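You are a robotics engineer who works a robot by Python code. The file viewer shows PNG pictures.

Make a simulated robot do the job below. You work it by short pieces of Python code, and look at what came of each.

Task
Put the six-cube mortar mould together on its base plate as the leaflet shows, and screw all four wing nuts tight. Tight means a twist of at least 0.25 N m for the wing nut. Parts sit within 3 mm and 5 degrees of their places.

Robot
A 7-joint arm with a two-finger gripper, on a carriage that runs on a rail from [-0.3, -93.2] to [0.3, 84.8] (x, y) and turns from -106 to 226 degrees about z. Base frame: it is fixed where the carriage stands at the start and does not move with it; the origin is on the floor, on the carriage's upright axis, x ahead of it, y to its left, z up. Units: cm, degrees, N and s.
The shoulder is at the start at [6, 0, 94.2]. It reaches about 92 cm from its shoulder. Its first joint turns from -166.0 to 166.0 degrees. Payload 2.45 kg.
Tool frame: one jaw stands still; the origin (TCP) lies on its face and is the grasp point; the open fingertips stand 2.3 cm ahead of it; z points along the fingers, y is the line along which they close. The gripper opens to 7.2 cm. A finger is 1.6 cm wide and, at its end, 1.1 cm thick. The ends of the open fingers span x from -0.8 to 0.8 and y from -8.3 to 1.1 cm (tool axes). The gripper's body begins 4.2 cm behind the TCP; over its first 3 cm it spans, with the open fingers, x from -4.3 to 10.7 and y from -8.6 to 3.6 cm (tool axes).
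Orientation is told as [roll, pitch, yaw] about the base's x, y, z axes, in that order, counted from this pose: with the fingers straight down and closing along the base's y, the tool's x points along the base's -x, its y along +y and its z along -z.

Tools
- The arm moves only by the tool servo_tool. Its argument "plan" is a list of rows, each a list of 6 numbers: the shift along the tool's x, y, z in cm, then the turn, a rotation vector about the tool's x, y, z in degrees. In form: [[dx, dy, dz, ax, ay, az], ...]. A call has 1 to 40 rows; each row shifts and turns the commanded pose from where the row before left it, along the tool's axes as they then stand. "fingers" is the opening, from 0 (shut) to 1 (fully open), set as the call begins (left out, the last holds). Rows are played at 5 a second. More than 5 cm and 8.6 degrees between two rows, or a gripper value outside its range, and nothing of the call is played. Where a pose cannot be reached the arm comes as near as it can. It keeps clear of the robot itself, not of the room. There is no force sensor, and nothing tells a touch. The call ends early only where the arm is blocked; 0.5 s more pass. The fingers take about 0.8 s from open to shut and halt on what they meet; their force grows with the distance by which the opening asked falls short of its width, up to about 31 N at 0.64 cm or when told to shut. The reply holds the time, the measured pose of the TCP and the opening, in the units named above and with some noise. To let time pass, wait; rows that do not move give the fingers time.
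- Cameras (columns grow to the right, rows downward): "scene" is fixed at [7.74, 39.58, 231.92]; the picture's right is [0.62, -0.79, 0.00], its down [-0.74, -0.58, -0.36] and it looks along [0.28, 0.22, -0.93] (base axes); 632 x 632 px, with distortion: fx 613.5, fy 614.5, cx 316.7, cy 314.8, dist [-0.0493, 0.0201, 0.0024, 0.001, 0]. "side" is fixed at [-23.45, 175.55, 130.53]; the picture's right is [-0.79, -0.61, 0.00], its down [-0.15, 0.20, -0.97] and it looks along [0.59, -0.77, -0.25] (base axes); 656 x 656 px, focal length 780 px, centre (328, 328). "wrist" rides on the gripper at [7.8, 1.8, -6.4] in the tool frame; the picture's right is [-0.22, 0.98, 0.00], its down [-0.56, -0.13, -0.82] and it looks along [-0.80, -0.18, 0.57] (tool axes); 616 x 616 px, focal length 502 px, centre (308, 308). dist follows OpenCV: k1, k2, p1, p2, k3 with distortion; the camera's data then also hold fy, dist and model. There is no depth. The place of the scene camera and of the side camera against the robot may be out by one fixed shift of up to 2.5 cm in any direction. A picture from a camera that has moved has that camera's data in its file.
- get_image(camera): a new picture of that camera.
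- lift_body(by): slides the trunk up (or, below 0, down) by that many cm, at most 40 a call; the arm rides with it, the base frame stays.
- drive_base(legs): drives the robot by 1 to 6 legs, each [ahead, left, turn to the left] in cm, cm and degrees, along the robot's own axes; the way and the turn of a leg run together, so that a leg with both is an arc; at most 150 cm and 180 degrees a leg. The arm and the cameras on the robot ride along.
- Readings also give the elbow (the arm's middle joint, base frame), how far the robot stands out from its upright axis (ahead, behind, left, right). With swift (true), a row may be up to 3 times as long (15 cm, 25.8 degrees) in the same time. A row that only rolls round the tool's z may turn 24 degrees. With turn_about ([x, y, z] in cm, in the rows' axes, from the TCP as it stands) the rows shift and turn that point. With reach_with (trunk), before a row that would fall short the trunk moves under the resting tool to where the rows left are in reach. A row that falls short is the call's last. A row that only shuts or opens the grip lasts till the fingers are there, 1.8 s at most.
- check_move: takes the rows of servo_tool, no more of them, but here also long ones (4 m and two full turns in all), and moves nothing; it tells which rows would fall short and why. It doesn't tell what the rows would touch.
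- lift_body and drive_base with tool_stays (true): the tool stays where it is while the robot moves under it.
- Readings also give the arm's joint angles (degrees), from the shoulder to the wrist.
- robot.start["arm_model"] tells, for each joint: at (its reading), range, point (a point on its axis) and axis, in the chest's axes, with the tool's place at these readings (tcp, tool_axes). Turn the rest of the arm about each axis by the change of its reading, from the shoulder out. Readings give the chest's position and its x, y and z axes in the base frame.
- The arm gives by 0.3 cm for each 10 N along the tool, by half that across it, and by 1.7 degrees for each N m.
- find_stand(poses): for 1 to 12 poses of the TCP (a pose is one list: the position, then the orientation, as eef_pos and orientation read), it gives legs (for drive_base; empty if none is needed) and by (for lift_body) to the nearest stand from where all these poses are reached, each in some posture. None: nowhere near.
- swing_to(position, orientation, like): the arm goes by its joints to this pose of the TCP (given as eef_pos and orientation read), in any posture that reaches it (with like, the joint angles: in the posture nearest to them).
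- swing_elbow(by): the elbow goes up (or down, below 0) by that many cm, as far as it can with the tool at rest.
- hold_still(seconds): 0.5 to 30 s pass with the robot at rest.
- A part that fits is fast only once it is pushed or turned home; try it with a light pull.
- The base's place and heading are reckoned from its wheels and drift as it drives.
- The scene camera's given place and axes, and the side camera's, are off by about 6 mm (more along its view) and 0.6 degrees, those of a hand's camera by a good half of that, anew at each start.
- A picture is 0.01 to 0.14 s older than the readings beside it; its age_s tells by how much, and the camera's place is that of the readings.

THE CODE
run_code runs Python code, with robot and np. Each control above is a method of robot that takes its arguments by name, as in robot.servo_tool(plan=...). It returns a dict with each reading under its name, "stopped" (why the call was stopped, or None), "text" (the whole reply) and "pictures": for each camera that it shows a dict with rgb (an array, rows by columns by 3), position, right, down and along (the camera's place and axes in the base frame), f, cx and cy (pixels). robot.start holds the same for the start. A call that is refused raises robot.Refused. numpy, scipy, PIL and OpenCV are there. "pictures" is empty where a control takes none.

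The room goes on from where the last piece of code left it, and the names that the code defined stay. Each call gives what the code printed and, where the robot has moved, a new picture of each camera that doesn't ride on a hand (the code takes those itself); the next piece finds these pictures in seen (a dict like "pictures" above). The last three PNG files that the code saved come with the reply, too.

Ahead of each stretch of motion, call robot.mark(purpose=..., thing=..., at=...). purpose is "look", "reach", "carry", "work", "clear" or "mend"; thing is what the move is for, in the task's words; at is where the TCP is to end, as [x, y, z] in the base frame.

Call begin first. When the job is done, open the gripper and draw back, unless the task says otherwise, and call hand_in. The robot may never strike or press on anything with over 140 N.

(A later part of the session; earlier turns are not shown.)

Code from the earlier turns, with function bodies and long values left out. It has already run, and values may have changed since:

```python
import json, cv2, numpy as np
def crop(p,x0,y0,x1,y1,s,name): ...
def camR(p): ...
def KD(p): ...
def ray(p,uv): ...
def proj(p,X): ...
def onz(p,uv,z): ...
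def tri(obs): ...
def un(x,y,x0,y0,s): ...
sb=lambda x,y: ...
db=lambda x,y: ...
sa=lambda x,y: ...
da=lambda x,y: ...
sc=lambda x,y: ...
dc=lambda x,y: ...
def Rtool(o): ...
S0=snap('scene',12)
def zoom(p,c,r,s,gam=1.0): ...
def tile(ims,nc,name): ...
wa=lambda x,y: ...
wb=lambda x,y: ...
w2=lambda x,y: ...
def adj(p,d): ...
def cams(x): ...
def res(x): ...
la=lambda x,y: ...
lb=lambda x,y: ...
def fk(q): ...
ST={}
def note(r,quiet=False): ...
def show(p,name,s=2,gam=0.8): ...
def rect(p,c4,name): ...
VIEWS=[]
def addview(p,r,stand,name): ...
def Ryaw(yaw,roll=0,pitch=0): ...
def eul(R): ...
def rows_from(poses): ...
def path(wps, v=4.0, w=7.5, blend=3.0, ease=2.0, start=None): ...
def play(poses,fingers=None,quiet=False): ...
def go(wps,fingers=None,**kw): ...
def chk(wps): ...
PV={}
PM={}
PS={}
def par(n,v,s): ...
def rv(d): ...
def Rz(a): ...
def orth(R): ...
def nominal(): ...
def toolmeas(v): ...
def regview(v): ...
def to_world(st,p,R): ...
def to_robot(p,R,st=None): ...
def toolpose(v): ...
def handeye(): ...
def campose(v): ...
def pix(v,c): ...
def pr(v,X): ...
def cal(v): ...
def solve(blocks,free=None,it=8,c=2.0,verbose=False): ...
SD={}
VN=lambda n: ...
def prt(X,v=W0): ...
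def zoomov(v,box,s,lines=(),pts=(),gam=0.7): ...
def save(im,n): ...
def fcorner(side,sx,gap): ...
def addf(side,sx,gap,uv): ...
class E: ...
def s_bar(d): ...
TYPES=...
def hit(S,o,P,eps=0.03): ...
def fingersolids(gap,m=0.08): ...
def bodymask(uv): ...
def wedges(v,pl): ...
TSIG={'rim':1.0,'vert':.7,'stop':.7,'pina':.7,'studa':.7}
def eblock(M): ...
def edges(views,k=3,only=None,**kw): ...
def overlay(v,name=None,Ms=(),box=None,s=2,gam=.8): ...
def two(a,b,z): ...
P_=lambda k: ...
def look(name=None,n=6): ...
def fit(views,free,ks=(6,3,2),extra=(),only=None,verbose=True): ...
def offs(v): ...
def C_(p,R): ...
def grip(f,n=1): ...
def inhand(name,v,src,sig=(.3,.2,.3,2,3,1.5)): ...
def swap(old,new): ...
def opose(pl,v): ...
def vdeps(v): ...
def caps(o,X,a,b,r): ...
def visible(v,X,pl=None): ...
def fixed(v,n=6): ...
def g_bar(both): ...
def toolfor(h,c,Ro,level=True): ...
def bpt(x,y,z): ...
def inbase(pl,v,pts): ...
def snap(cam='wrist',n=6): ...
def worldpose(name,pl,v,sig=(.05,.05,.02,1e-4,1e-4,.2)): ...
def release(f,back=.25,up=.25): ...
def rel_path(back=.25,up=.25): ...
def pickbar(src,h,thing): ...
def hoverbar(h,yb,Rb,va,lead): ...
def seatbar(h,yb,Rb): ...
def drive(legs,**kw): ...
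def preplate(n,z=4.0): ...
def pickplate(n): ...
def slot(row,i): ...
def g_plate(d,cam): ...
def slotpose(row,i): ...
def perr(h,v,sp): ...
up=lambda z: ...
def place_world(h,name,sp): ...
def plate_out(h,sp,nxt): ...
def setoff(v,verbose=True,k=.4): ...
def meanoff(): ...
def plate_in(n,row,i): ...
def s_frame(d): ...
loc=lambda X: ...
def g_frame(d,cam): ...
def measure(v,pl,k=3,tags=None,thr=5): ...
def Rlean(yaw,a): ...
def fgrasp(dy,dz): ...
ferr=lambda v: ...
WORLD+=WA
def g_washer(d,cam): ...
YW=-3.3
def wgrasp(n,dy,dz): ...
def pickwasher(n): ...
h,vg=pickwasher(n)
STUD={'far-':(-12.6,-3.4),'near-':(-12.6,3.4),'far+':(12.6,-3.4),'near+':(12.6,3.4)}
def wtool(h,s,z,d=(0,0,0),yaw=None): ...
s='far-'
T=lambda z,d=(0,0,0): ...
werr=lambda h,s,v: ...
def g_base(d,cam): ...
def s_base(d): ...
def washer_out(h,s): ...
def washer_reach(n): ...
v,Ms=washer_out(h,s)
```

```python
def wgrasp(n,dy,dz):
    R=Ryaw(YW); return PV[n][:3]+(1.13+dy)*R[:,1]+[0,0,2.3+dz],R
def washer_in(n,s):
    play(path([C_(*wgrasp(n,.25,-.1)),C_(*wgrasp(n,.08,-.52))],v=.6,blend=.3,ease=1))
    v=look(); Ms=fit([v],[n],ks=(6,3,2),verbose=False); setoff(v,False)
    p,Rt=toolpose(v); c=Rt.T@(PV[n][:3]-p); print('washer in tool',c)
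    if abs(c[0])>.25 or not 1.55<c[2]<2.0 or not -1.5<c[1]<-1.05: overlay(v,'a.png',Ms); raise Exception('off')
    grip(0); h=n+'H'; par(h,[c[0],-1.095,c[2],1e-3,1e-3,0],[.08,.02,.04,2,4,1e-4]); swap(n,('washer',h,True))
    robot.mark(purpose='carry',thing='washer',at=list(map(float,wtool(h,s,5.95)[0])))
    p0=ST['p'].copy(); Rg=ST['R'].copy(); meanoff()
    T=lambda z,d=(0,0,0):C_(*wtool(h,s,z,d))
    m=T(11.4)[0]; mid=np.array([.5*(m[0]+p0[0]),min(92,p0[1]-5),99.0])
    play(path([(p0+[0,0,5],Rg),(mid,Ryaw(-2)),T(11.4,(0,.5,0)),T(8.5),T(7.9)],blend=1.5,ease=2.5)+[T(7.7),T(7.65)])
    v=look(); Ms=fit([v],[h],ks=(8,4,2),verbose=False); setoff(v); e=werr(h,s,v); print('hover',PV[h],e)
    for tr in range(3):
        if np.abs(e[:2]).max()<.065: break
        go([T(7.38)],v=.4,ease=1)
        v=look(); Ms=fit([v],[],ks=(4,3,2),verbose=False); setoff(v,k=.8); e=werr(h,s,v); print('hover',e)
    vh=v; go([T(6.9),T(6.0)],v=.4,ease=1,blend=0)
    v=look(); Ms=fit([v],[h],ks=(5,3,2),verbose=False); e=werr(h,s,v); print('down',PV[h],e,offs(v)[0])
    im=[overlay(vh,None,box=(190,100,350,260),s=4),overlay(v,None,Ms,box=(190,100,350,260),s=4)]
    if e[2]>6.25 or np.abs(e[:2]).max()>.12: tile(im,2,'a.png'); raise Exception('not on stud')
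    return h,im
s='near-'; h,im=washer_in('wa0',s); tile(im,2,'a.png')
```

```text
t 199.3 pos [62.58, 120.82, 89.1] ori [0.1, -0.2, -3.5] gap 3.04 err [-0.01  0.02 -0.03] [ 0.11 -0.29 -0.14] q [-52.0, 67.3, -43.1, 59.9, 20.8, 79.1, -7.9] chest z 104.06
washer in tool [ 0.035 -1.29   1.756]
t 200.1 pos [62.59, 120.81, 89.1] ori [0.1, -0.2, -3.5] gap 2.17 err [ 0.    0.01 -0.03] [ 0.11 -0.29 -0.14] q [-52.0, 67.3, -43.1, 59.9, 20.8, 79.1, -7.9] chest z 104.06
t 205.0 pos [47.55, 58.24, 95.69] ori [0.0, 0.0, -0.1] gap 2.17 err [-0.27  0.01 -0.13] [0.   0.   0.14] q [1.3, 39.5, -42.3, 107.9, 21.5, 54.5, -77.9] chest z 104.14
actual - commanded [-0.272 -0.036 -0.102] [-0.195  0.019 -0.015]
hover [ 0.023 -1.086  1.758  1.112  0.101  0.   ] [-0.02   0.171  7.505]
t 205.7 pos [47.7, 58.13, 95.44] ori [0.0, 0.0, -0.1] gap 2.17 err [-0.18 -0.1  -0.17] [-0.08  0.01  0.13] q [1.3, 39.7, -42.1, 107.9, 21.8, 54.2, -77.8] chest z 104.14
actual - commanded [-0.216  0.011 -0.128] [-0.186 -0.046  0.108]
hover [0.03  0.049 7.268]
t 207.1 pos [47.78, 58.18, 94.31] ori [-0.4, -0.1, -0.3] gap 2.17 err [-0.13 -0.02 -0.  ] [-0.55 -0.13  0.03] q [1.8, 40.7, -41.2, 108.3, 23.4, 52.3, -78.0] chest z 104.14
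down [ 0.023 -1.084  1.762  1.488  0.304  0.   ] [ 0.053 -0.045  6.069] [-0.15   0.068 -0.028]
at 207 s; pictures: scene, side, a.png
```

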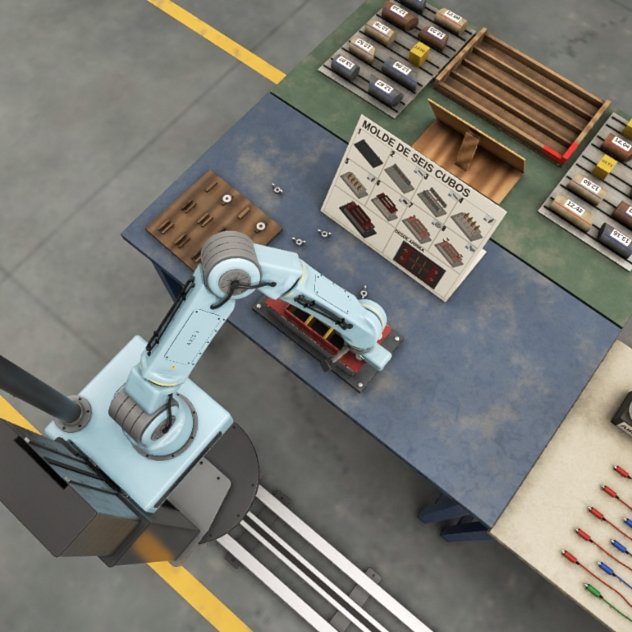

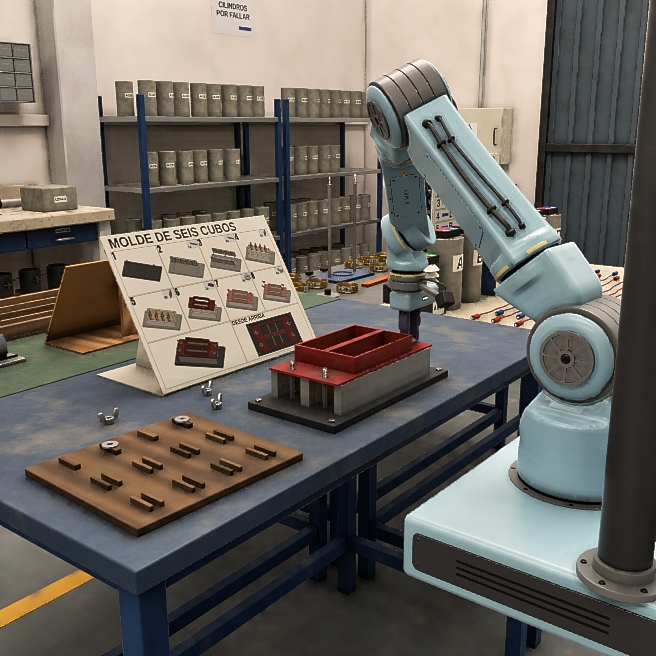

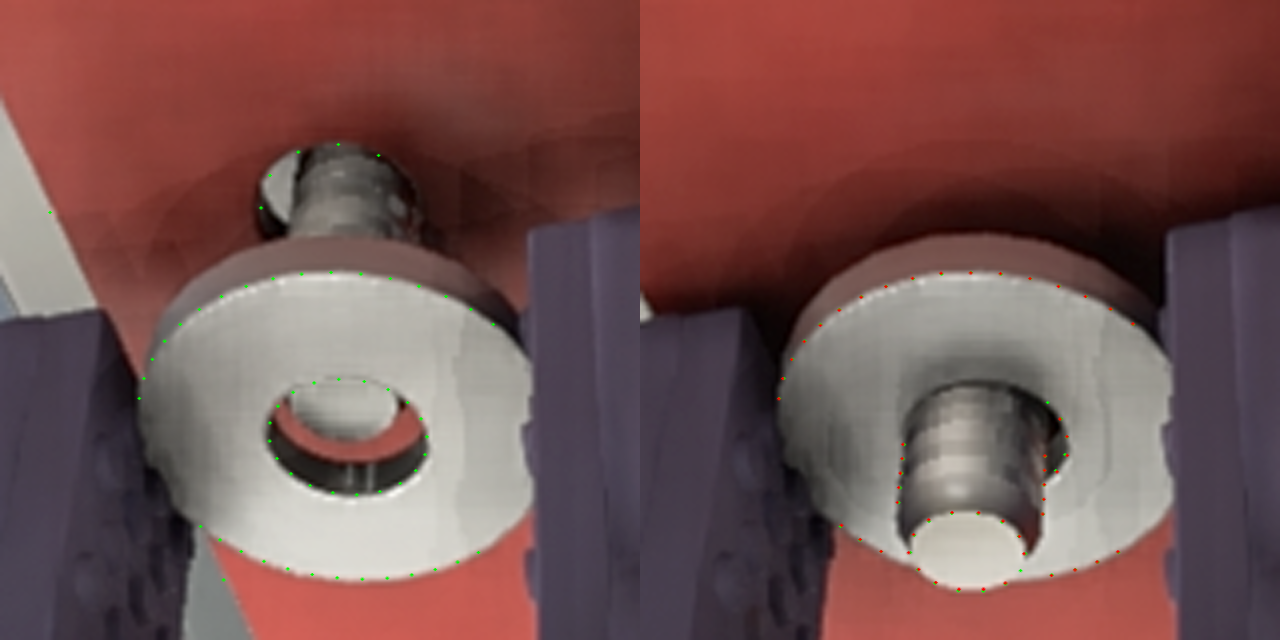

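```python
ST['mp']=np.array([-.14,.02,-.03]); ST['mr']=np.array([-.05,-.08,-.03])
v,Ms=washer_out(h,s); i0=overlay(v,None,Ms,box=(190,100,350,260),s=4)
washer_reach('wa1')
s='far+'; h,im=washer_in('wa1',s); tile([i0]+im,3,'a.png'); overlay(VIEWS[-1],'b.png')
```

```text
snap: scene changed between frames wrist [0.002 0.    0.    0.029 0.372 0.   ]
released near- [-0.03  -0.023  5.644] [-0.28   0.091]
t 212.5 pos [62.13, 114.57, 90.66] ori [0.3, 0.3, -3.4] gap 3.09 err [-0.11 -0.04 -0.05] [ 0.27  0.2  -0.06] q [-50.6, 61.6, -43.1, 71.3, 21.8, 74.5, -14.5] chest z 104.14
actual - commanded [-0.157  0.039 -0.03 ] [ 0.176  0.21  -0.041]
wa1 [-0.064 -0.023 -0.005  0.     0.     0.   ] 68 68 0.2965096896092627
t 213.6 pos [62.09, 114.33, 89.19] ori [-0.2, 0.0, -3.4] gap 3.09 err [-0.08  0.    0.  ] [-0.16  0.05 -0.07] q [-50.6, 62.4, -42.7, 72.5, 23.1, 71.9, -14.3] chest z 104.14
washer in tool [ 0.003 -1.153  1.786]
t 214.4 pos [62.08, 114.35, 89.19] ori [-0.2, 0.0, -3.4] gap 2.13 err [-0.09  0.02  0.  ] [-0.16  0.05 -0.07] q [-50.6, 62.4, -42.7, 72.5, 23.1, 71.9, -14.3] chest z 104.14
t 217.7 pos [54.58, 83.34, 95.85] ori [0.0, 0.2, -0.6] gap 2.13 err [-0.16 -0.02 -0.08] [-0.05  0.12 -0.39] q [-31.6, 39.8, -44.6, 108.6, 22.8, 55.4, -48.1] chest z 104.19
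actual - commanded [-0.206 -0.011 -0.074] [-0.071  0.104 -0.371]
hover [-0.022 -1.088  1.777  1.154  0.014  0.   ] [-0.025  0.053  7.615]
t 219.1 pos [54.5, 83.4, 94.21] ori [0.1, -0.2, 0.0] gap 2.13 err [-0.24  0.03 -0.08] [ 0.04 -0.21  0.07] q [-30.6, 40.9, -43.0, 109.5, 25.3, 52.6, -49.1] chest z 104.19
down [-0.025 -1.088  1.784  1.207  0.194  0.   ] [0.022 0.054 6.051] [-0.23   0.027  0.013]
at 219 s; pictures: scene, side, a.png, b.png
```

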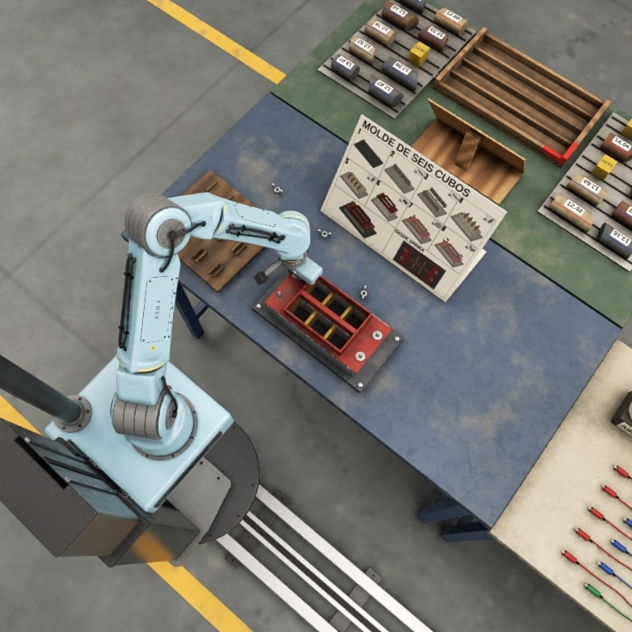

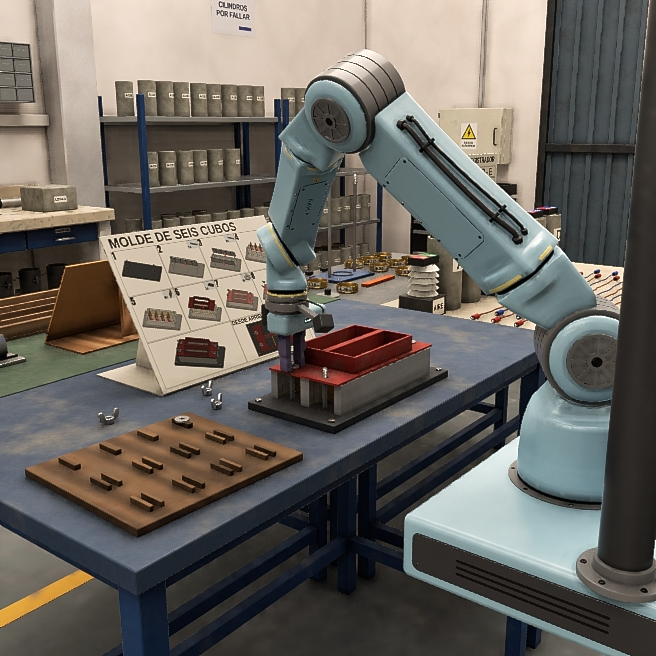

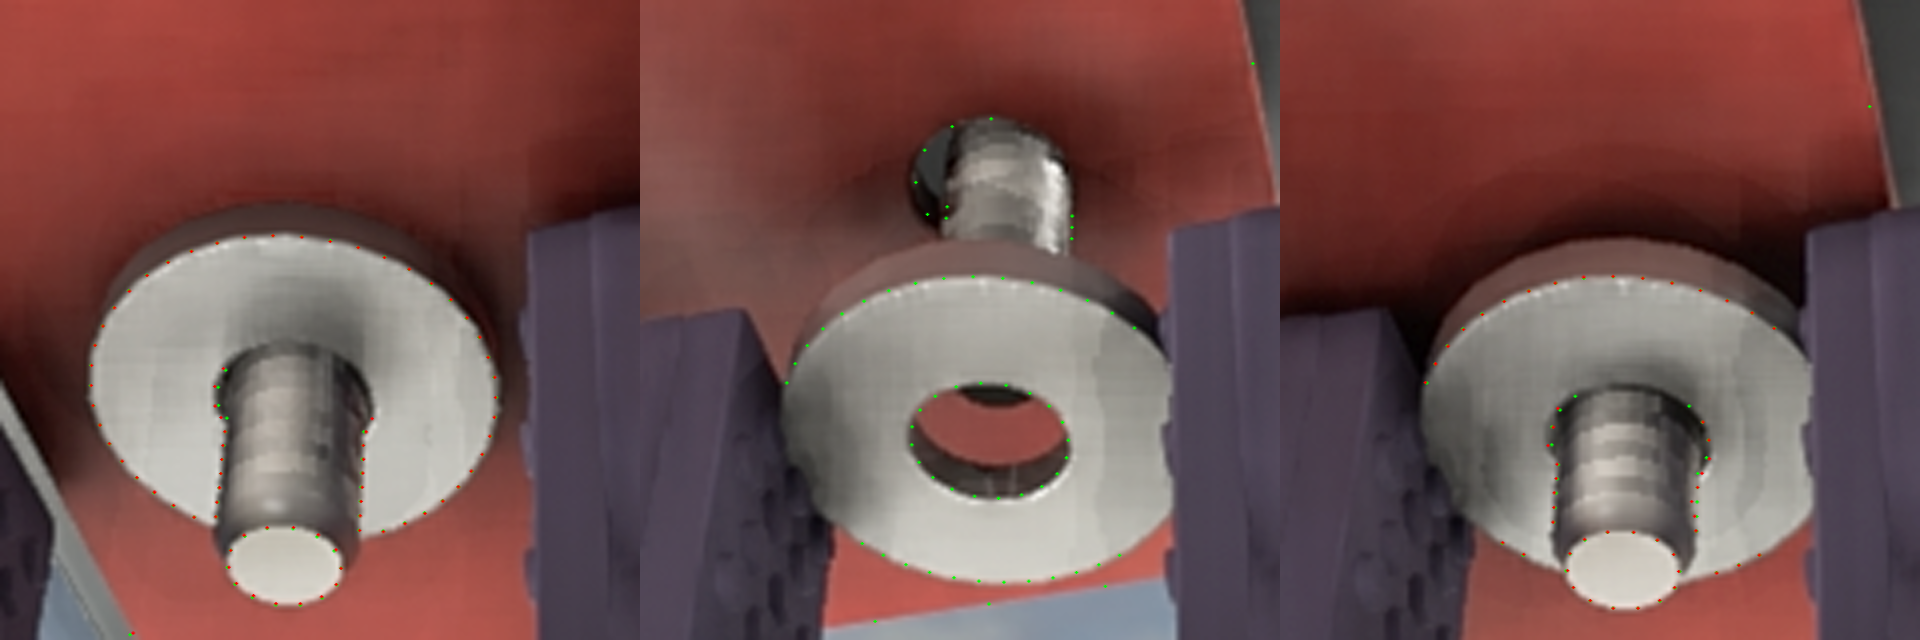

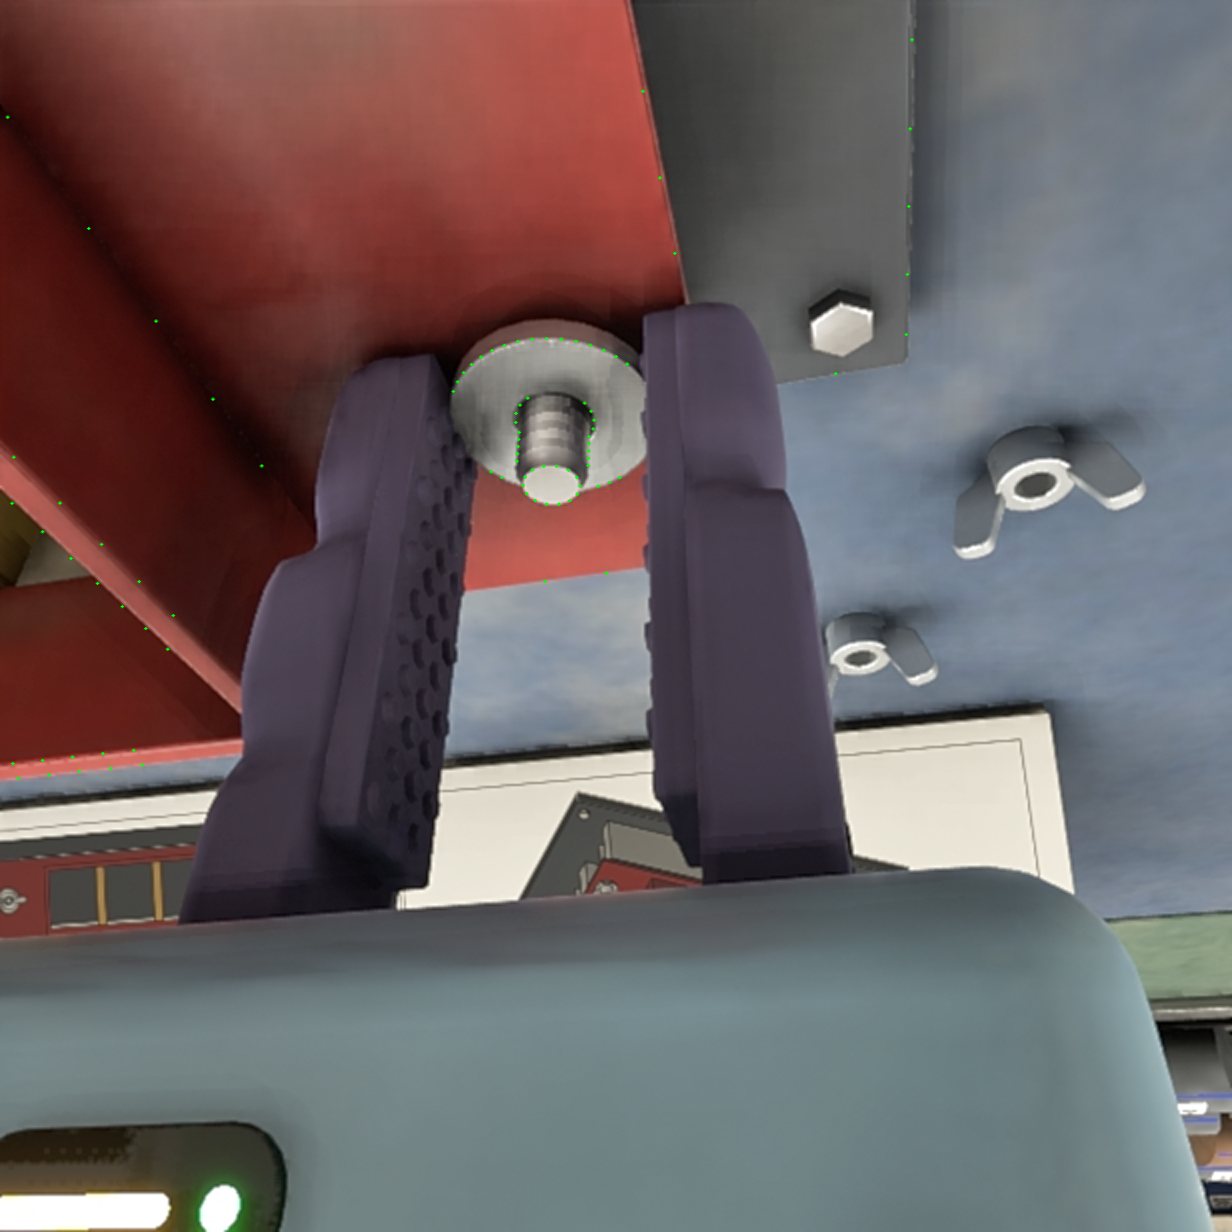

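```python
v,Ms=washer_out(h,s); i0=overlay(v,None,Ms,box=(190,100,350,260),s=4)
washer_reach('wa3')
s='near+'; h,im=washer_in('wa3',s)
v,Ms=washer_out(h,s); tile([i0]+im+[overlay(v,None,Ms,box=(190,100,350,260),s=4)],2,'a.png')
```

```text
released far+ [-0.018  0.013  5.66 ] [-0.308  0.069]
t 222.6 pos [61.54, 101.98, 90.66] ori [0.0, -0.1, -3.4] gap 3.08 err [ 0.03  0.12 -0.08] [-0.06 -0.18 -0.06] q [-44.1, 55.0, -43.0, 87.9, 25.9, 64.0, -27.4] chest z 104.39
actual - commanded [-0.075  0.13  -0.053] [-0.058 -0.168  0.008]
wa3 [ 0.017  0.001 -0.006  0.     0.     0.   ] 68 68 0.25409450038777165
t 223.7 pos [61.39, 101.63, 89.05] ori [0.1, 0.1, -3.3] gap 3.08 err [-0.09  0.06 -0.17] [ 0.05 -0.02  0.05] q [-43.5, 56.0, -42.0, 88.7, 27.5, 61.9, -27.9] chest z 104.39
washer in tool [-0.048 -1.189  1.763]
t 224.5 pos [61.38, 101.64, 89.05] ori [0.0, 0.0, -3.3] gap 2.15 err [-0.1   0.07 -0.17] [-0.05 -0.12  0.05] q [-43.5, 56.0, -42.0, 88.7, 27.5, 61.9, -27.9] chest z 104.39
t 227.4 pos [47.69, 83.26, 95.92] ori [0.2, -0.1, -0.6] gap 2.15 err [-0.2  -0.13  0.02] [ 0.15 -0.18 -0.39] q [-36.1, 33.1, -47.1, 122.4, 26.3, 46.8, -49.7] chest z 104.38
actual - commanded [-0.212 -0.054  0.078] [ 0.191 -0.172 -0.335]
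hover [-0.08  -1.086  1.763  1.105 -0.089  0.   ] [-0.058  0.042  7.753]
t 228.8 pos [47.82, 83.5, 94.13] ori [-0.1, 0.1, -0.2] gap 2.15 err [-0.07  0.09 -0.08] [-0.05 -0.02 -0.11] q [-34.5, 35.0, -44.8, 122.8, 29.1, 44.4, -50.9] chest z 104.38
down [-0.078 -1.084  1.762  1.338  0.135  0.   ] [0.071 0.    5.936] [-0.161  0.062 -0.053]
released near+ [-0.03  -0.019  5.669] [-0.185  0.228]
at 230 s; pictures: scene, side, a.png
```

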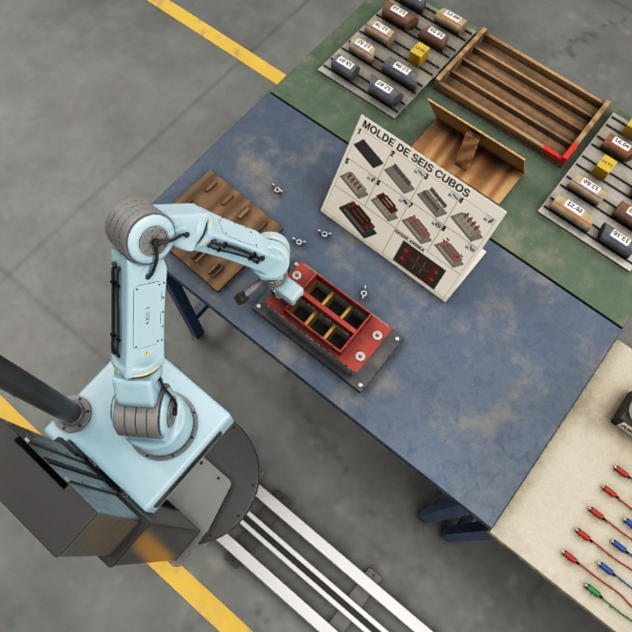

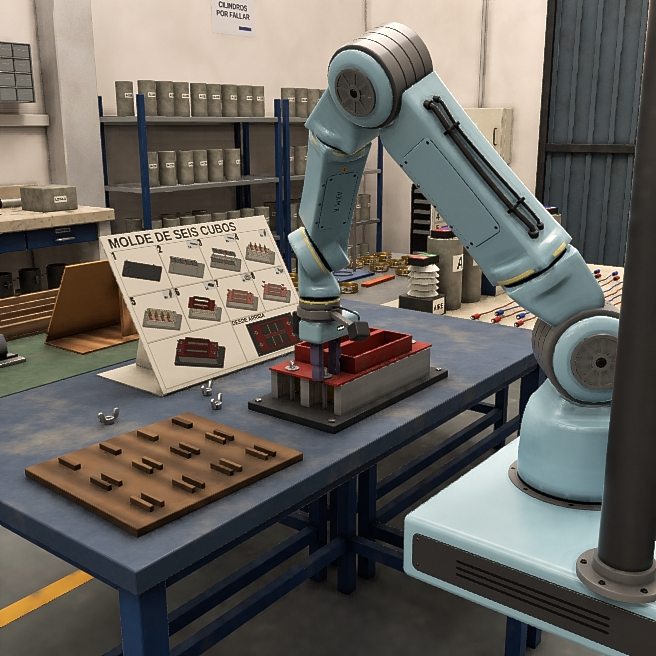

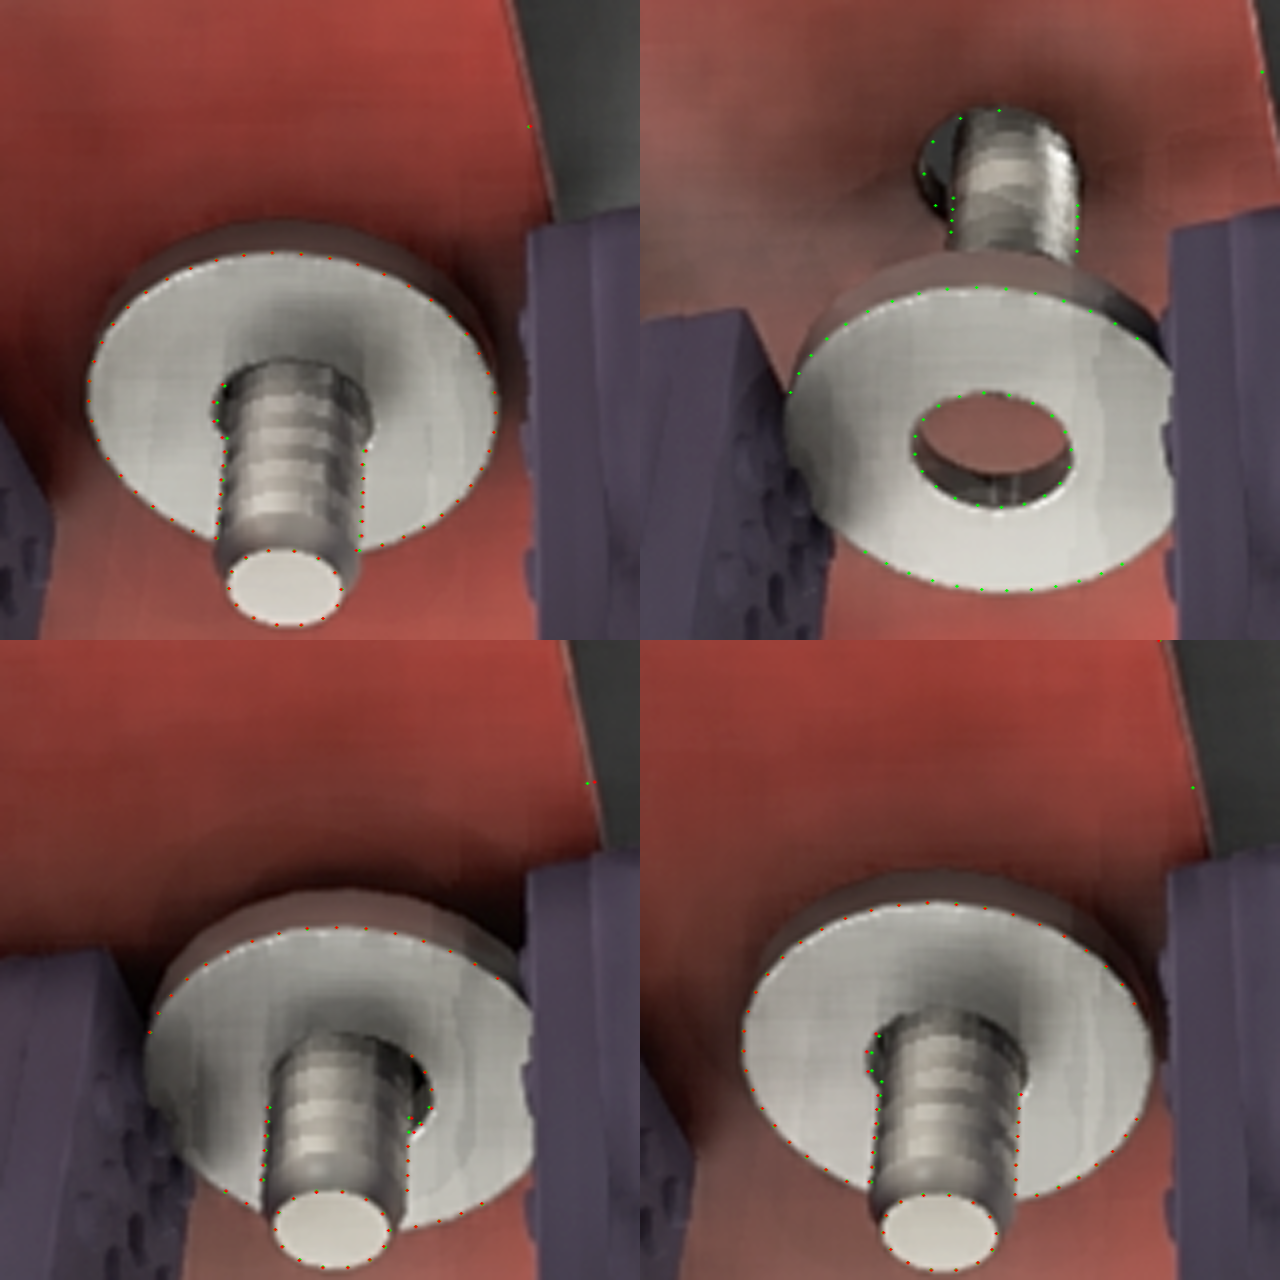

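```python
def g_hub(d,cam):
    Rh,Ri,Hh=d[:3]; e=E(); e.circ([0,0,Hh],Rh-.02,28,1,'ht'); e.circ([0,0,Hh],Ri,16,-1,'hi'); return e.out()
par('dnut',[.78,.4,1.0],[.1,.1,.3]); TYPES['nut']=(g_hub,lambda d:[],['dnut']); TSIG.update(ht=.5,hi=.5)
nn=['nu%d'%i for i in range(1,5)]
tips={1:((716,175),(755,205)),2:((946,402),(1001,417)),3:((819,442),(872,458))}
for i in range(1,5):
    if i<4: a,b=[onz(cal(S0),sa(*t_),87.0) for t_ in tips[i]]
    else: a,b=onz(cal(S0),sb(752,218),87.0),onz(cal(S0),sb(738,287),87.0)
    yaw=np.degrees(np.arctan2(*(a-b)[1::-1])); print(i,(a+b)/2,np.linalg.norm(a-b),yaw,P_('nut%d'%i))
    par('nu%d'%i,[*P_('nut%d'%i)[:2],85.06,0,0,yaw],[.3,.3,.02,1e-4,1e-4,5])
NU=[('nut',x) for x in nn]; WORLD+=NU
cn=[]
for x in VIEWS[1:]:
    X=np.array([PV[k][:3]+[0,0,1] for k in nn]); c,Rc=campose(x); d=(X-c)@Rc[2]
    x['world']=x['world']+NU
    ok=visible(x,X)&(d<27)
    if ok.any(): cn.append(x); print(x['name'],np.where(ok)[0]+1,np.round(d[ok]),end='; ')
for k in (6,3,2):
    Ms=edges(cn,k,only=['nut']); solve([eblock(M) for M in Ms],free=['dnut']+nn,it=4,verbose=True)
for x in ['dnut']+nn: print(x,PV[x],SD[x])
def onplane(v,n,off,box=(-2.5,2.5,-.3,2.7),s=200):
    q=PV[n]; Q=Rz(q[5]); c,_=campose(v); sg=np.sign((c-q[:3])@Q[:,1])
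    a,z=np.meshgrid(np.arange(box[0],box[1],1/s),np.arange(box[3],box[2],-1/s))
    uv=pr(v,q[:3]+np.c_[a.ravel(),np.full(a.size,sg*off),z.ravel()]@Q.T).astype(np.float32)
    im=cv2.remap(v['rgb'],uv[:,0].reshape(a.shape),uv[:,1].reshape(a.shape),cv2.INTER_CUBIC)
    for x in np.arange(-2.5,2.6,.5): cv2.line(im,(int((x-box[0])*s),0),(int((x-box[0])*s),im.shape[0]),(0,255,0) if abs(x)>.01 else (255,0,0),1)
    for y in np.arange(0,2.6,.5): cv2.line(im,(0,int((box[3]-y)*s)),(im.shape[1],int((box[3]-y)*s)),(0,255,0) if y else (255,0,0),1)
    return im
vf=[x for x in VIEWS if x['t' if 't' in x else 'gap']==219.1][0]
tile([onplane(vf,'nu3',.18),onplane(VIEWS[29],'nu1',.18)],1,'a.png')
```

```text
1 [ 73.219 104.77   87.   ] 2.9195314309598612 87.56990639453969 [ 73.301 104.816  85.922]
2 [70.762 86.056 87.   ] 3.069986695091104 111.87001803298553 [70.622 86.02  85.999]
3 [64.57  89.831 87.   ] 2.981281937549822 110.29216877133464 [64.531 89.847 85.927]
4 [63.484 67.314 87.   ] 3.2840476451284344 26.577586607336276 [63.5   67.335 86.076]
W13 [4] [13.]; W14 [4] [12.]; W15 [4] [12.]; W25 [4] [23.]; W37 [3] [26.]; W43 [2] [27.]; W44 [2] [26.]; W45 [2] [24.]; W64 [3] [27.]; W74 [1] [22.]; W88 [3] [22.]; W89 [2 3] [27. 21.]; W90 [3] [21.]; W91 [1 3] [21. 18.]; W92 [1 3] [20. 17.]; W94 [3] [27.]; W95 [3] [27.]; it 3 rms 1.6254405997074395 n 996
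it 3 rms 1.5216292374973128 n 961
it 3 rms 1.409842767455801 n 933
dnut [0.817 0.416 1.015] [0.002 0.003 0.012]
nu1 [ 73.277 104.79   85.071   0.      0.     87.579] [0.032 0.007 0.016 0.    0.    5.   ]
nu2 [ 70.601  86.026  85.09    0.      0.    117.013] [0.014 0.005 0.013 0.    0.    3.088]
nu3 [ 64.507  89.821  85.053   0.      0.    110.277] [0.007 0.004 0.012 0.    0.    5.   ]
nu4 [63.587 67.338 85.026  0.     0.    26.569] [0.01  0.006 0.015 0.    0.    4.999]
at 230 s; pictures: a.png
```

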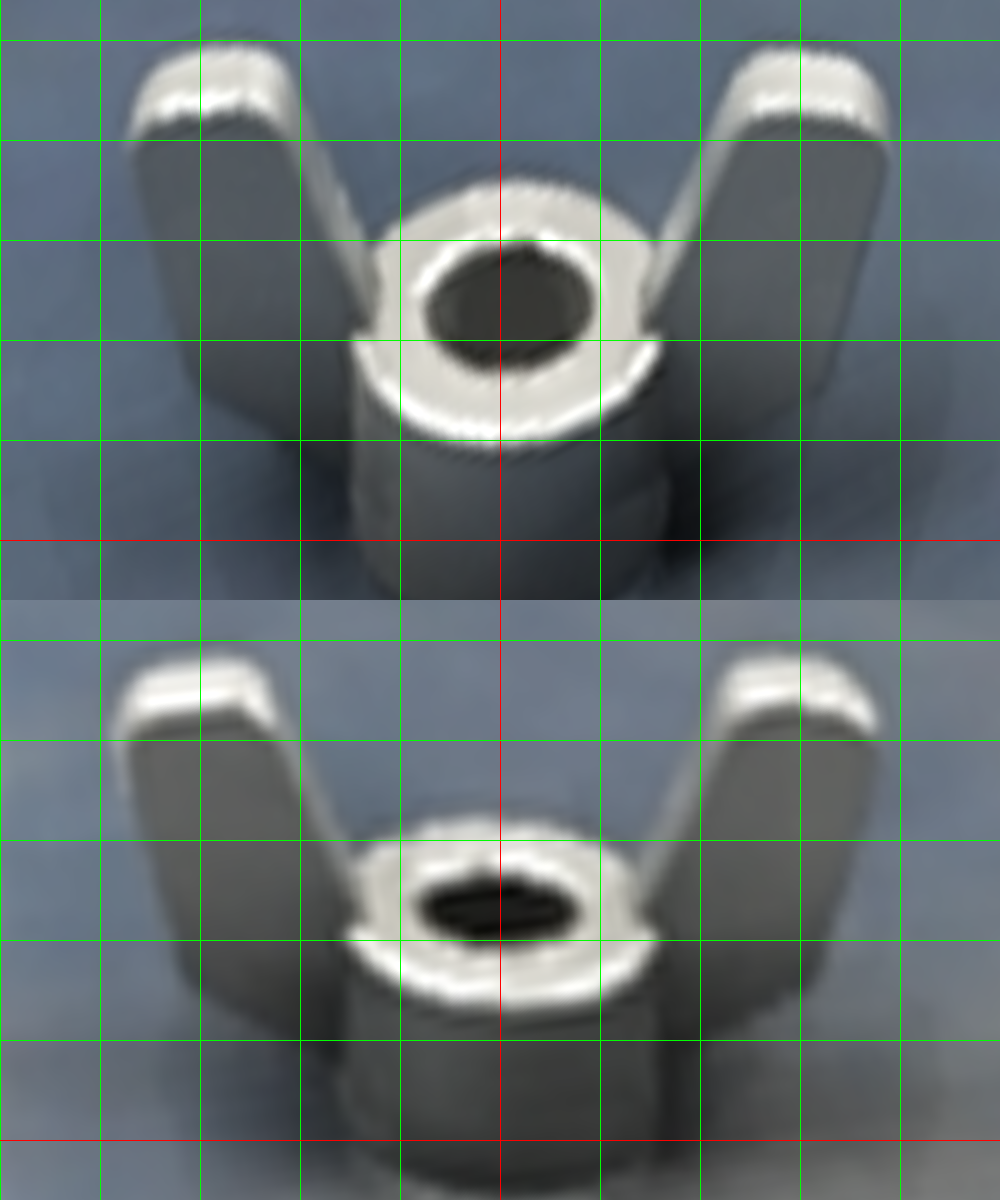

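```python
def g_nut(d,cam):
    Rh,Ri,Hh,tw,x1,z1,x2,z2,x3,z3,x4,z4,x0=d; e=E()
    e.circ([0,0,Hh],Rh-.02,32,0,'ht'); e.circ([0,0,Hh],Ri,20,-1,'hi')
    e.cyl([0,0],Rh,.12,Hh-.1,cam,5,'hs'); a=np.arctan2(cam[1],cam[0]); e.circ([0,0,.03],Rh,12,0,'hb',a-1.2,a+1.2)
    for s in (1,-1):
        O=[(x0,Hh+.05),(x1,z1),(x1+.13,z2),(x2,z2),(x3,z3),(x4,z4),(.85,z4-.42)]
        for t in (1,-1):
            for i,(p,q) in enumerate(zip(O[:-1],O[1:])):
                nx,nz=-(q[1]-p[1]),q[0]-p[0]; mid=np.array([s*(p[0]+q[0])/2,t*tw,(p[1]+q[1])/2]); w_=cam-mid
                f1=t*w_[1]>0; f2=(s*nx*w_[0]+nz*w_[2])>0
                e.line([s*p[0],t*tw,p[1]],[s*q[0],t*tw,q[1]],[7,1,3,2,7,4][i],0,'x' if not(f1 or f2) else 'wsil' if f1!=f2 else 'win',m=1)
    return e.out()
def s_nut(d):
    Rh,Ri,Hh,tw=d[:4]; S=[('c',[0,0],Rh,0,Hh)]
    for s in (1,-1):
        for xa,xb_,za,zb in ((.75,1.5,.72,1.1),(.88,1.66,1.1,1.4),(1.0,1.75,1.4,1.7),(1.14,1.83,1.7,2.0),(1.25,1.7,2.0,2.12)):
            S.append(('b',[min(s*xa,s*xb_),-tw,za-.04],[max(s*xa,s*xb_),tw,zb+.04]))
    return S
TYPES['nut']=(g_nut,s_nut,['dnut']); TSIG.update(hs=.6,hb=1.0,wsil=.6,win=1.0,ht=.6)
par('dnut',[.8,.41,1.0,.19,1.15,2.0,1.66,2.14,1.9,1.93,1.57,.75,.75],[.02,.02,.03,.03,.05,.02,.03,.05,.05,.03,.05,.05,.05])
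cn2=cn+[VIEWS[6],VIEWS[29],VIEWS[73]]
for k in (4,3,2):
    Ms=edges(cn2,k,only=['nut']); solve([eblock(M) for M in Ms],free=['dnut']+nn,it=4,verbose=True)
for x in ['dnut']+nn: print(x,PV[x],SD[x])
for x in nn: PM[x]=PV[x].copy(); PS[x]=np.array([.15,.15,.02,1e-4,1e-4,3])
def ngrasp(n,yaw,dy,dz):
    R=Ryaw(yaw); return PV[n][:3]+(.8+dy)*R[:,1]+[0,0,2.3+dz],R
n='nu3'; yaw=PV[n][5]; meanoff(); p1=ST['p'].copy()
robot.mark(purpose='reach',thing='wing nut',at=list(map(float,ngrasp(n,yaw,0,.2)[0])))
a=C_(*ngrasp(n,yaw-12,.4,7))
wp=[([p1[0],p1[1],98.5],ST['R']),C_([56,87,100],Ryaw(45)),a,C_(*ngrasp(n,yaw,.4,3.0))]
chk(wp+[C_(*ngrasp(n,yaw,0,.2))])
play(path(wp,blend=1.5,ease=2.5)+[C_(*ngrasp(n,yaw,.4,2.8))],fingers=.35)
v=look(); Ms=fit([v],[n],ks=(8,4,2)); setoff(v); overlay(v,'a.png',Ms)
```

```text
it 3 rms 1.5439226159317476 n 3674
it 3 rms 1.3596635294392616 n 3651
it 3 rms 1.1766138244442952 n 3576
dnut [0.808 0.41  0.992 0.187 1.148 2.001 1.671 2.144 1.922 1.931 1.622 0.761 0.724] [0.002 0.002 0.006 0.002 0.011 0.02  0.018 0.007 0.007 0.015 0.008 0.009 0.007]
nu1 [ 73.289 104.782  85.087   0.      0.     86.674] [0.012 0.004 0.009 0.    0.    0.398]
nu2 [ 70.657  86.052  85.08    0.      0.    111.336] [0.006 0.003 0.007 0.    0.    0.238]
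nu3 [ 64.505  89.842  85.072   0.      0.    110.645] [0.004 0.002 0.006 0.    0.    0.152]
nu4 [63.6   67.338 85.036  0.     0.    25.699] [0.005 0.003 0.008 0.    0.    0.088]
every row is in reach
t 234.2 pos [63.41, 89.42, 90.07] ori [-0.2, -0.1, 110.6] gap 2.49 err [-0.13 -0.04 -0.13] [ 0.11 -0.23 -0.01] q [-13.8, 47.5, -11.8, 89.6, -0.8, 51.5, -128.6] chest z 104.37
it 3 rms 1.2954248946575064 n 167
nu3 [ 64.507  89.824  85.066   0.      0.    110.685] [0.021 0.032 0.018 0.    0.    0.195]
vW96 [-0.082  0.039 -0.004 -0.031  0.037  0.046] [0.022 0.034 0.023 0.07  0.072 0.063]
{'base': (2, 3, 0.7), 'nu1': (46, 51, 0.35), 'nu3': (119, 139, 0.91)}
actual - commanded [-0.24   0.026 -0.035] [ 0.046 -0.17   0.073]
at 234 s; pictures: scene, side, a.png
```

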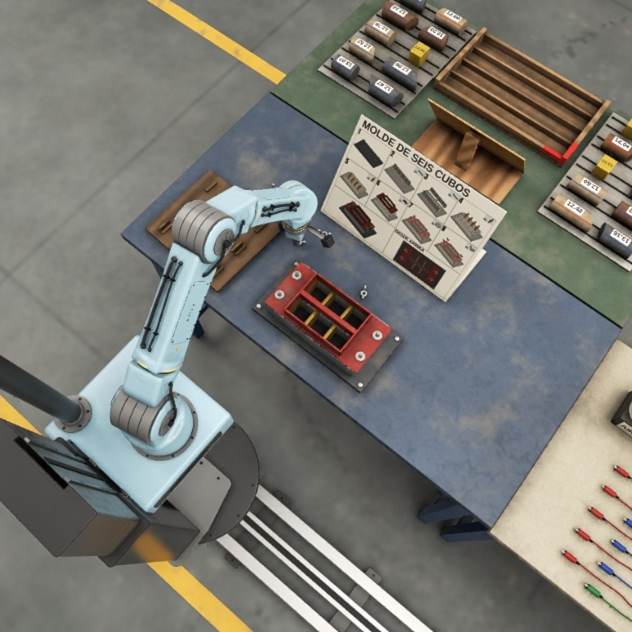

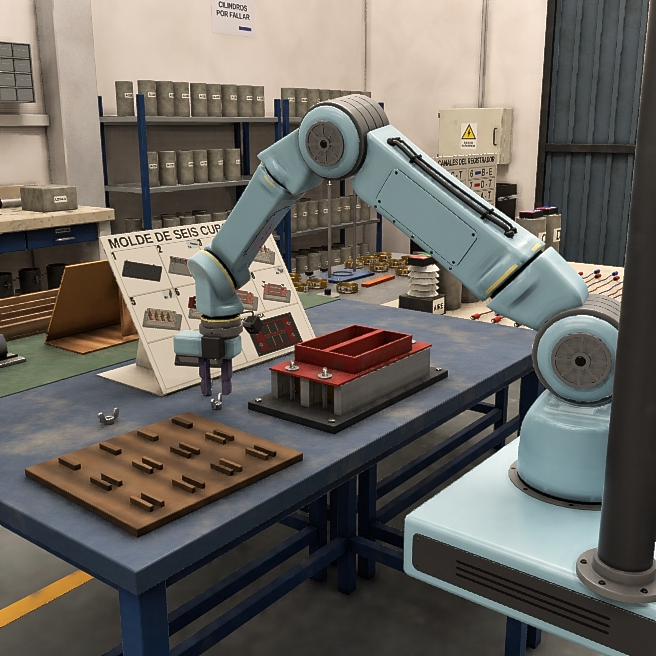

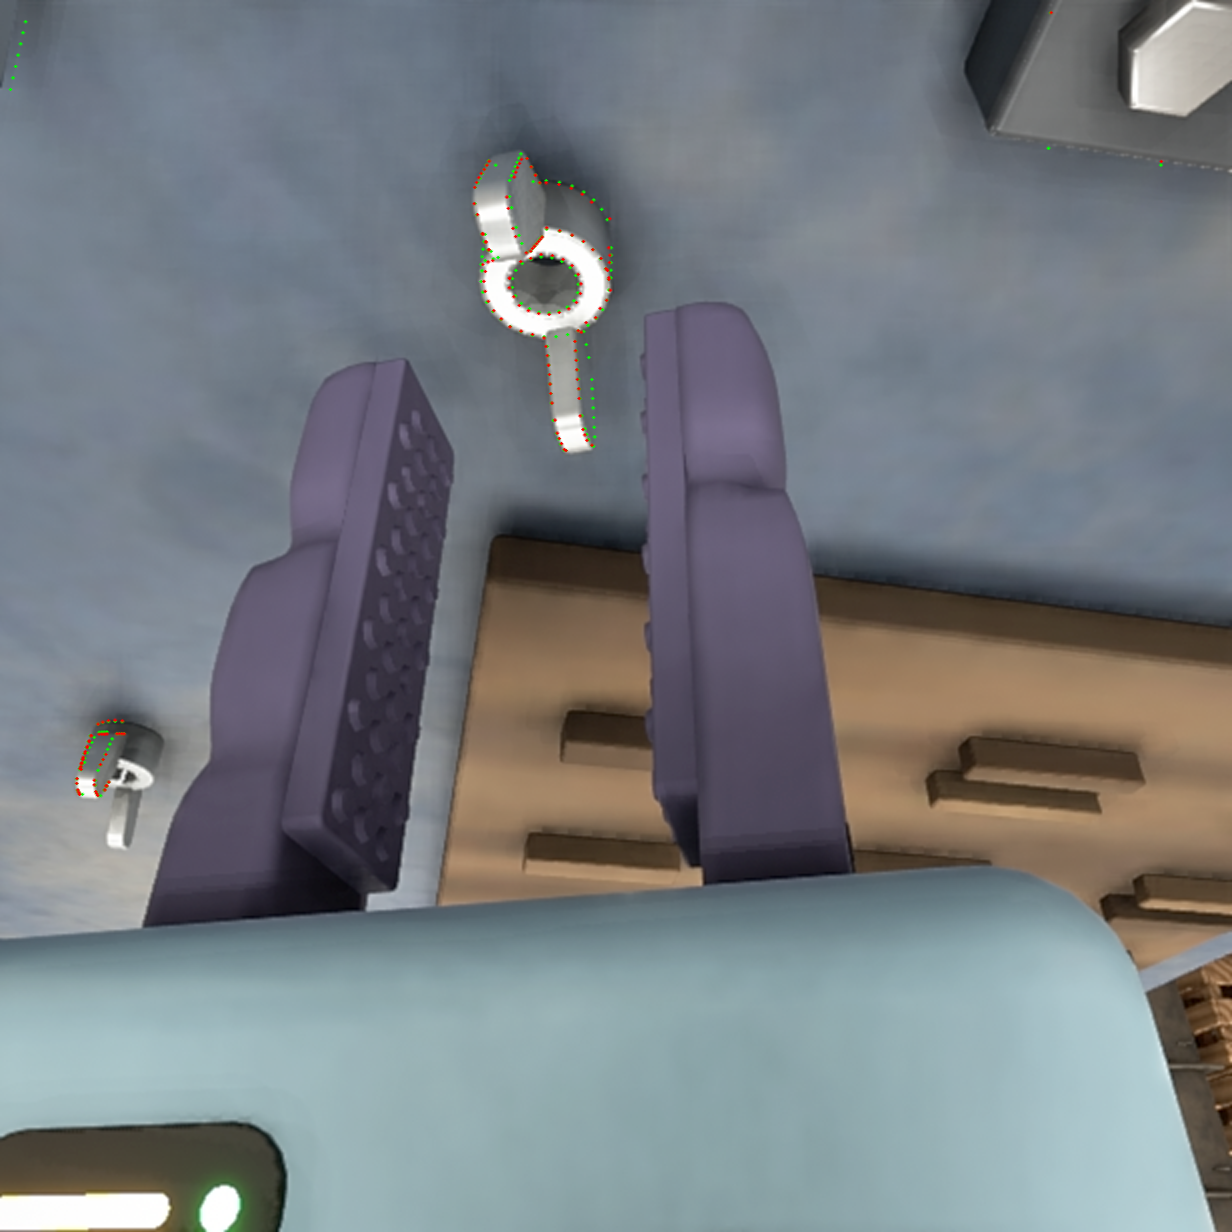

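```python
def picknut(n,yaw):
    play(path([C_(*ngrasp(n,yaw,.3,1.0)),C_(*ngrasp(n,yaw,.06,.22))],v=.9,blend=.4,ease=1.3))
    v=look(); Ms=fit([v],[n],ks=(6,3,2),verbose=False); setoff(v,False)
    h=n+'H'; inhand(h,v,('nut',n),sig=(.06,.03,.04,1.5,2,2)); c=PV[h]; print('nut in tool',c)
    if abs(c[0])>.25 or not 2.32<c[2]<2.75 or not -1.1<c[1]<-.72: overlay(v,'a.png',Ms); raise Exception('off')
    grip(0); swap(n,('nut',h,True)); PV[h][1]=PM[h][1]=-.76
    return h,v
h,vg=picknut(n,yaw)
def ntool(h,s,z,yaw,d=(0,0,0)):
    R=Ryaw(yaw); return bpt(*STUD[s],z)+d-R@PV[h][:3],R
s='far+'; Y0=128; robot.mark(purpose='carry',thing='wing nut',at=list(map(float,ntool(h,s,6.95,Y0)[0])))
p0=ST['p'].copy(); Rg=ST['R'].copy(); meanoff()
T=lambda z,d=(0,0,0):C_(*ntool(h,s,z,Y0,d))
wp=[(p0+[0,0,6],Rg),T(10,(2.5,2.5,0)),T(8.8),T(7.9)]; chk(wp)
play(path(wp,blend=1.5,ease=2.5)+[T(7.65),T(7.6)])
print(ST['r']['text'])
v=look(); Ms=fit([v],[h],ks=(8,4,2)); setoff(v); overlay(v,'a.png',Ms); overlay(v,'b.png',None or [],box=(200,80,360,280),s=6)
nerr=lambda h,s,v:inbase(('nut',h,True),v,[[0,0,0]])[0]-[*STUD[s],0]
print(nerr(h,s,v))
```

```text
t 235.5 pos [63.72, 89.65, 87.44] ori [-0.1, -0.2, 110.6] gap 2.49 err [-0.18  0.09 -0.18] [ 0.21 -0.14  0.03] q [-13.4, 50.2, -11.0, 89.1, 0.2, 48.7, -127.7] chest z 104.37
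nut in tool [ 0.105 -0.955  2.487  0.057  0.117 -0.123]
t 236.3 pos [63.72, 89.66, 87.45] ori [-0.2, -0.2, 110.6] gap 1.46 err [-0.18  0.1  -0.17] [ 0.25 -0.23  0.03] q [-13.4, 50.2, -11.0, 89.1, 0.2, 48.7, -127.7] chest z 104.37
every row is in reach
t 238.5 pos [53.84, 82.01, 96.62] ori [-0.1, -0.2, 127.7] gap 1.46 err [-0.23  0.12  0.04] [ 0.17 -0.04 -0.26] q [-5.8, 31.0, -9.9, 109.7, -3.8, 46.6, -150.0] chest z 104.37
time: 238.5
eef_pos: [53.84, 82.01, 96.62]
orientation: [-0.1, -0.2, 127.7]
finger_gap: 1.46
joint angles: [-5.8, 31.0, -9.9, 109.7, -3.8, 46.6, -150.0]
elbow: [30.38, 85.43, 136.94]
joints allow a turn about the tool's z of: [360.0, -70.0]
trunk travel left (down, up): [-52.6, 6.4]
robot x, y, heading: [0.79, 83.94, -1.1]
stands out: [61.0, 22.8, 24.4, 198.4]
chest position: [0.3, 84.13, 104.37]
chest axes: [[0.9999, -0.0162, -0.0001], [0.0162, 0.9999, 0.0], [0.0001, 0.0, 1.0]]
it 4 rms 1.3154550748618679 n 245
nu3H [ 0.116 -0.719  2.49   0.7    0.646  0.022] [0.028 0.011 0.028 0.36  0.411 0.174]
vW98 [-0.109 -0.002 -0.021 -0.01   0.009 -0.112] [0.006 0.005 0.009 0.054 0.057 0.04 ]
{'base': (43, 47, 1.27), 'farP': (3, 3, 4.27), 'frP': (34, 34, 0.91), 'wa1P': (38, 38, 0.24), 'wa3P': (46, 46, 0.48), 'nu3H': (81, 91, 1.09)}
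actual - commanded [-0.287  0.085  0.01 ] [ 0.176 -0.079 -0.348]
[0.036 0.171 7.639]
at 239 s; pictures: scene, side, a.png, b.png
```

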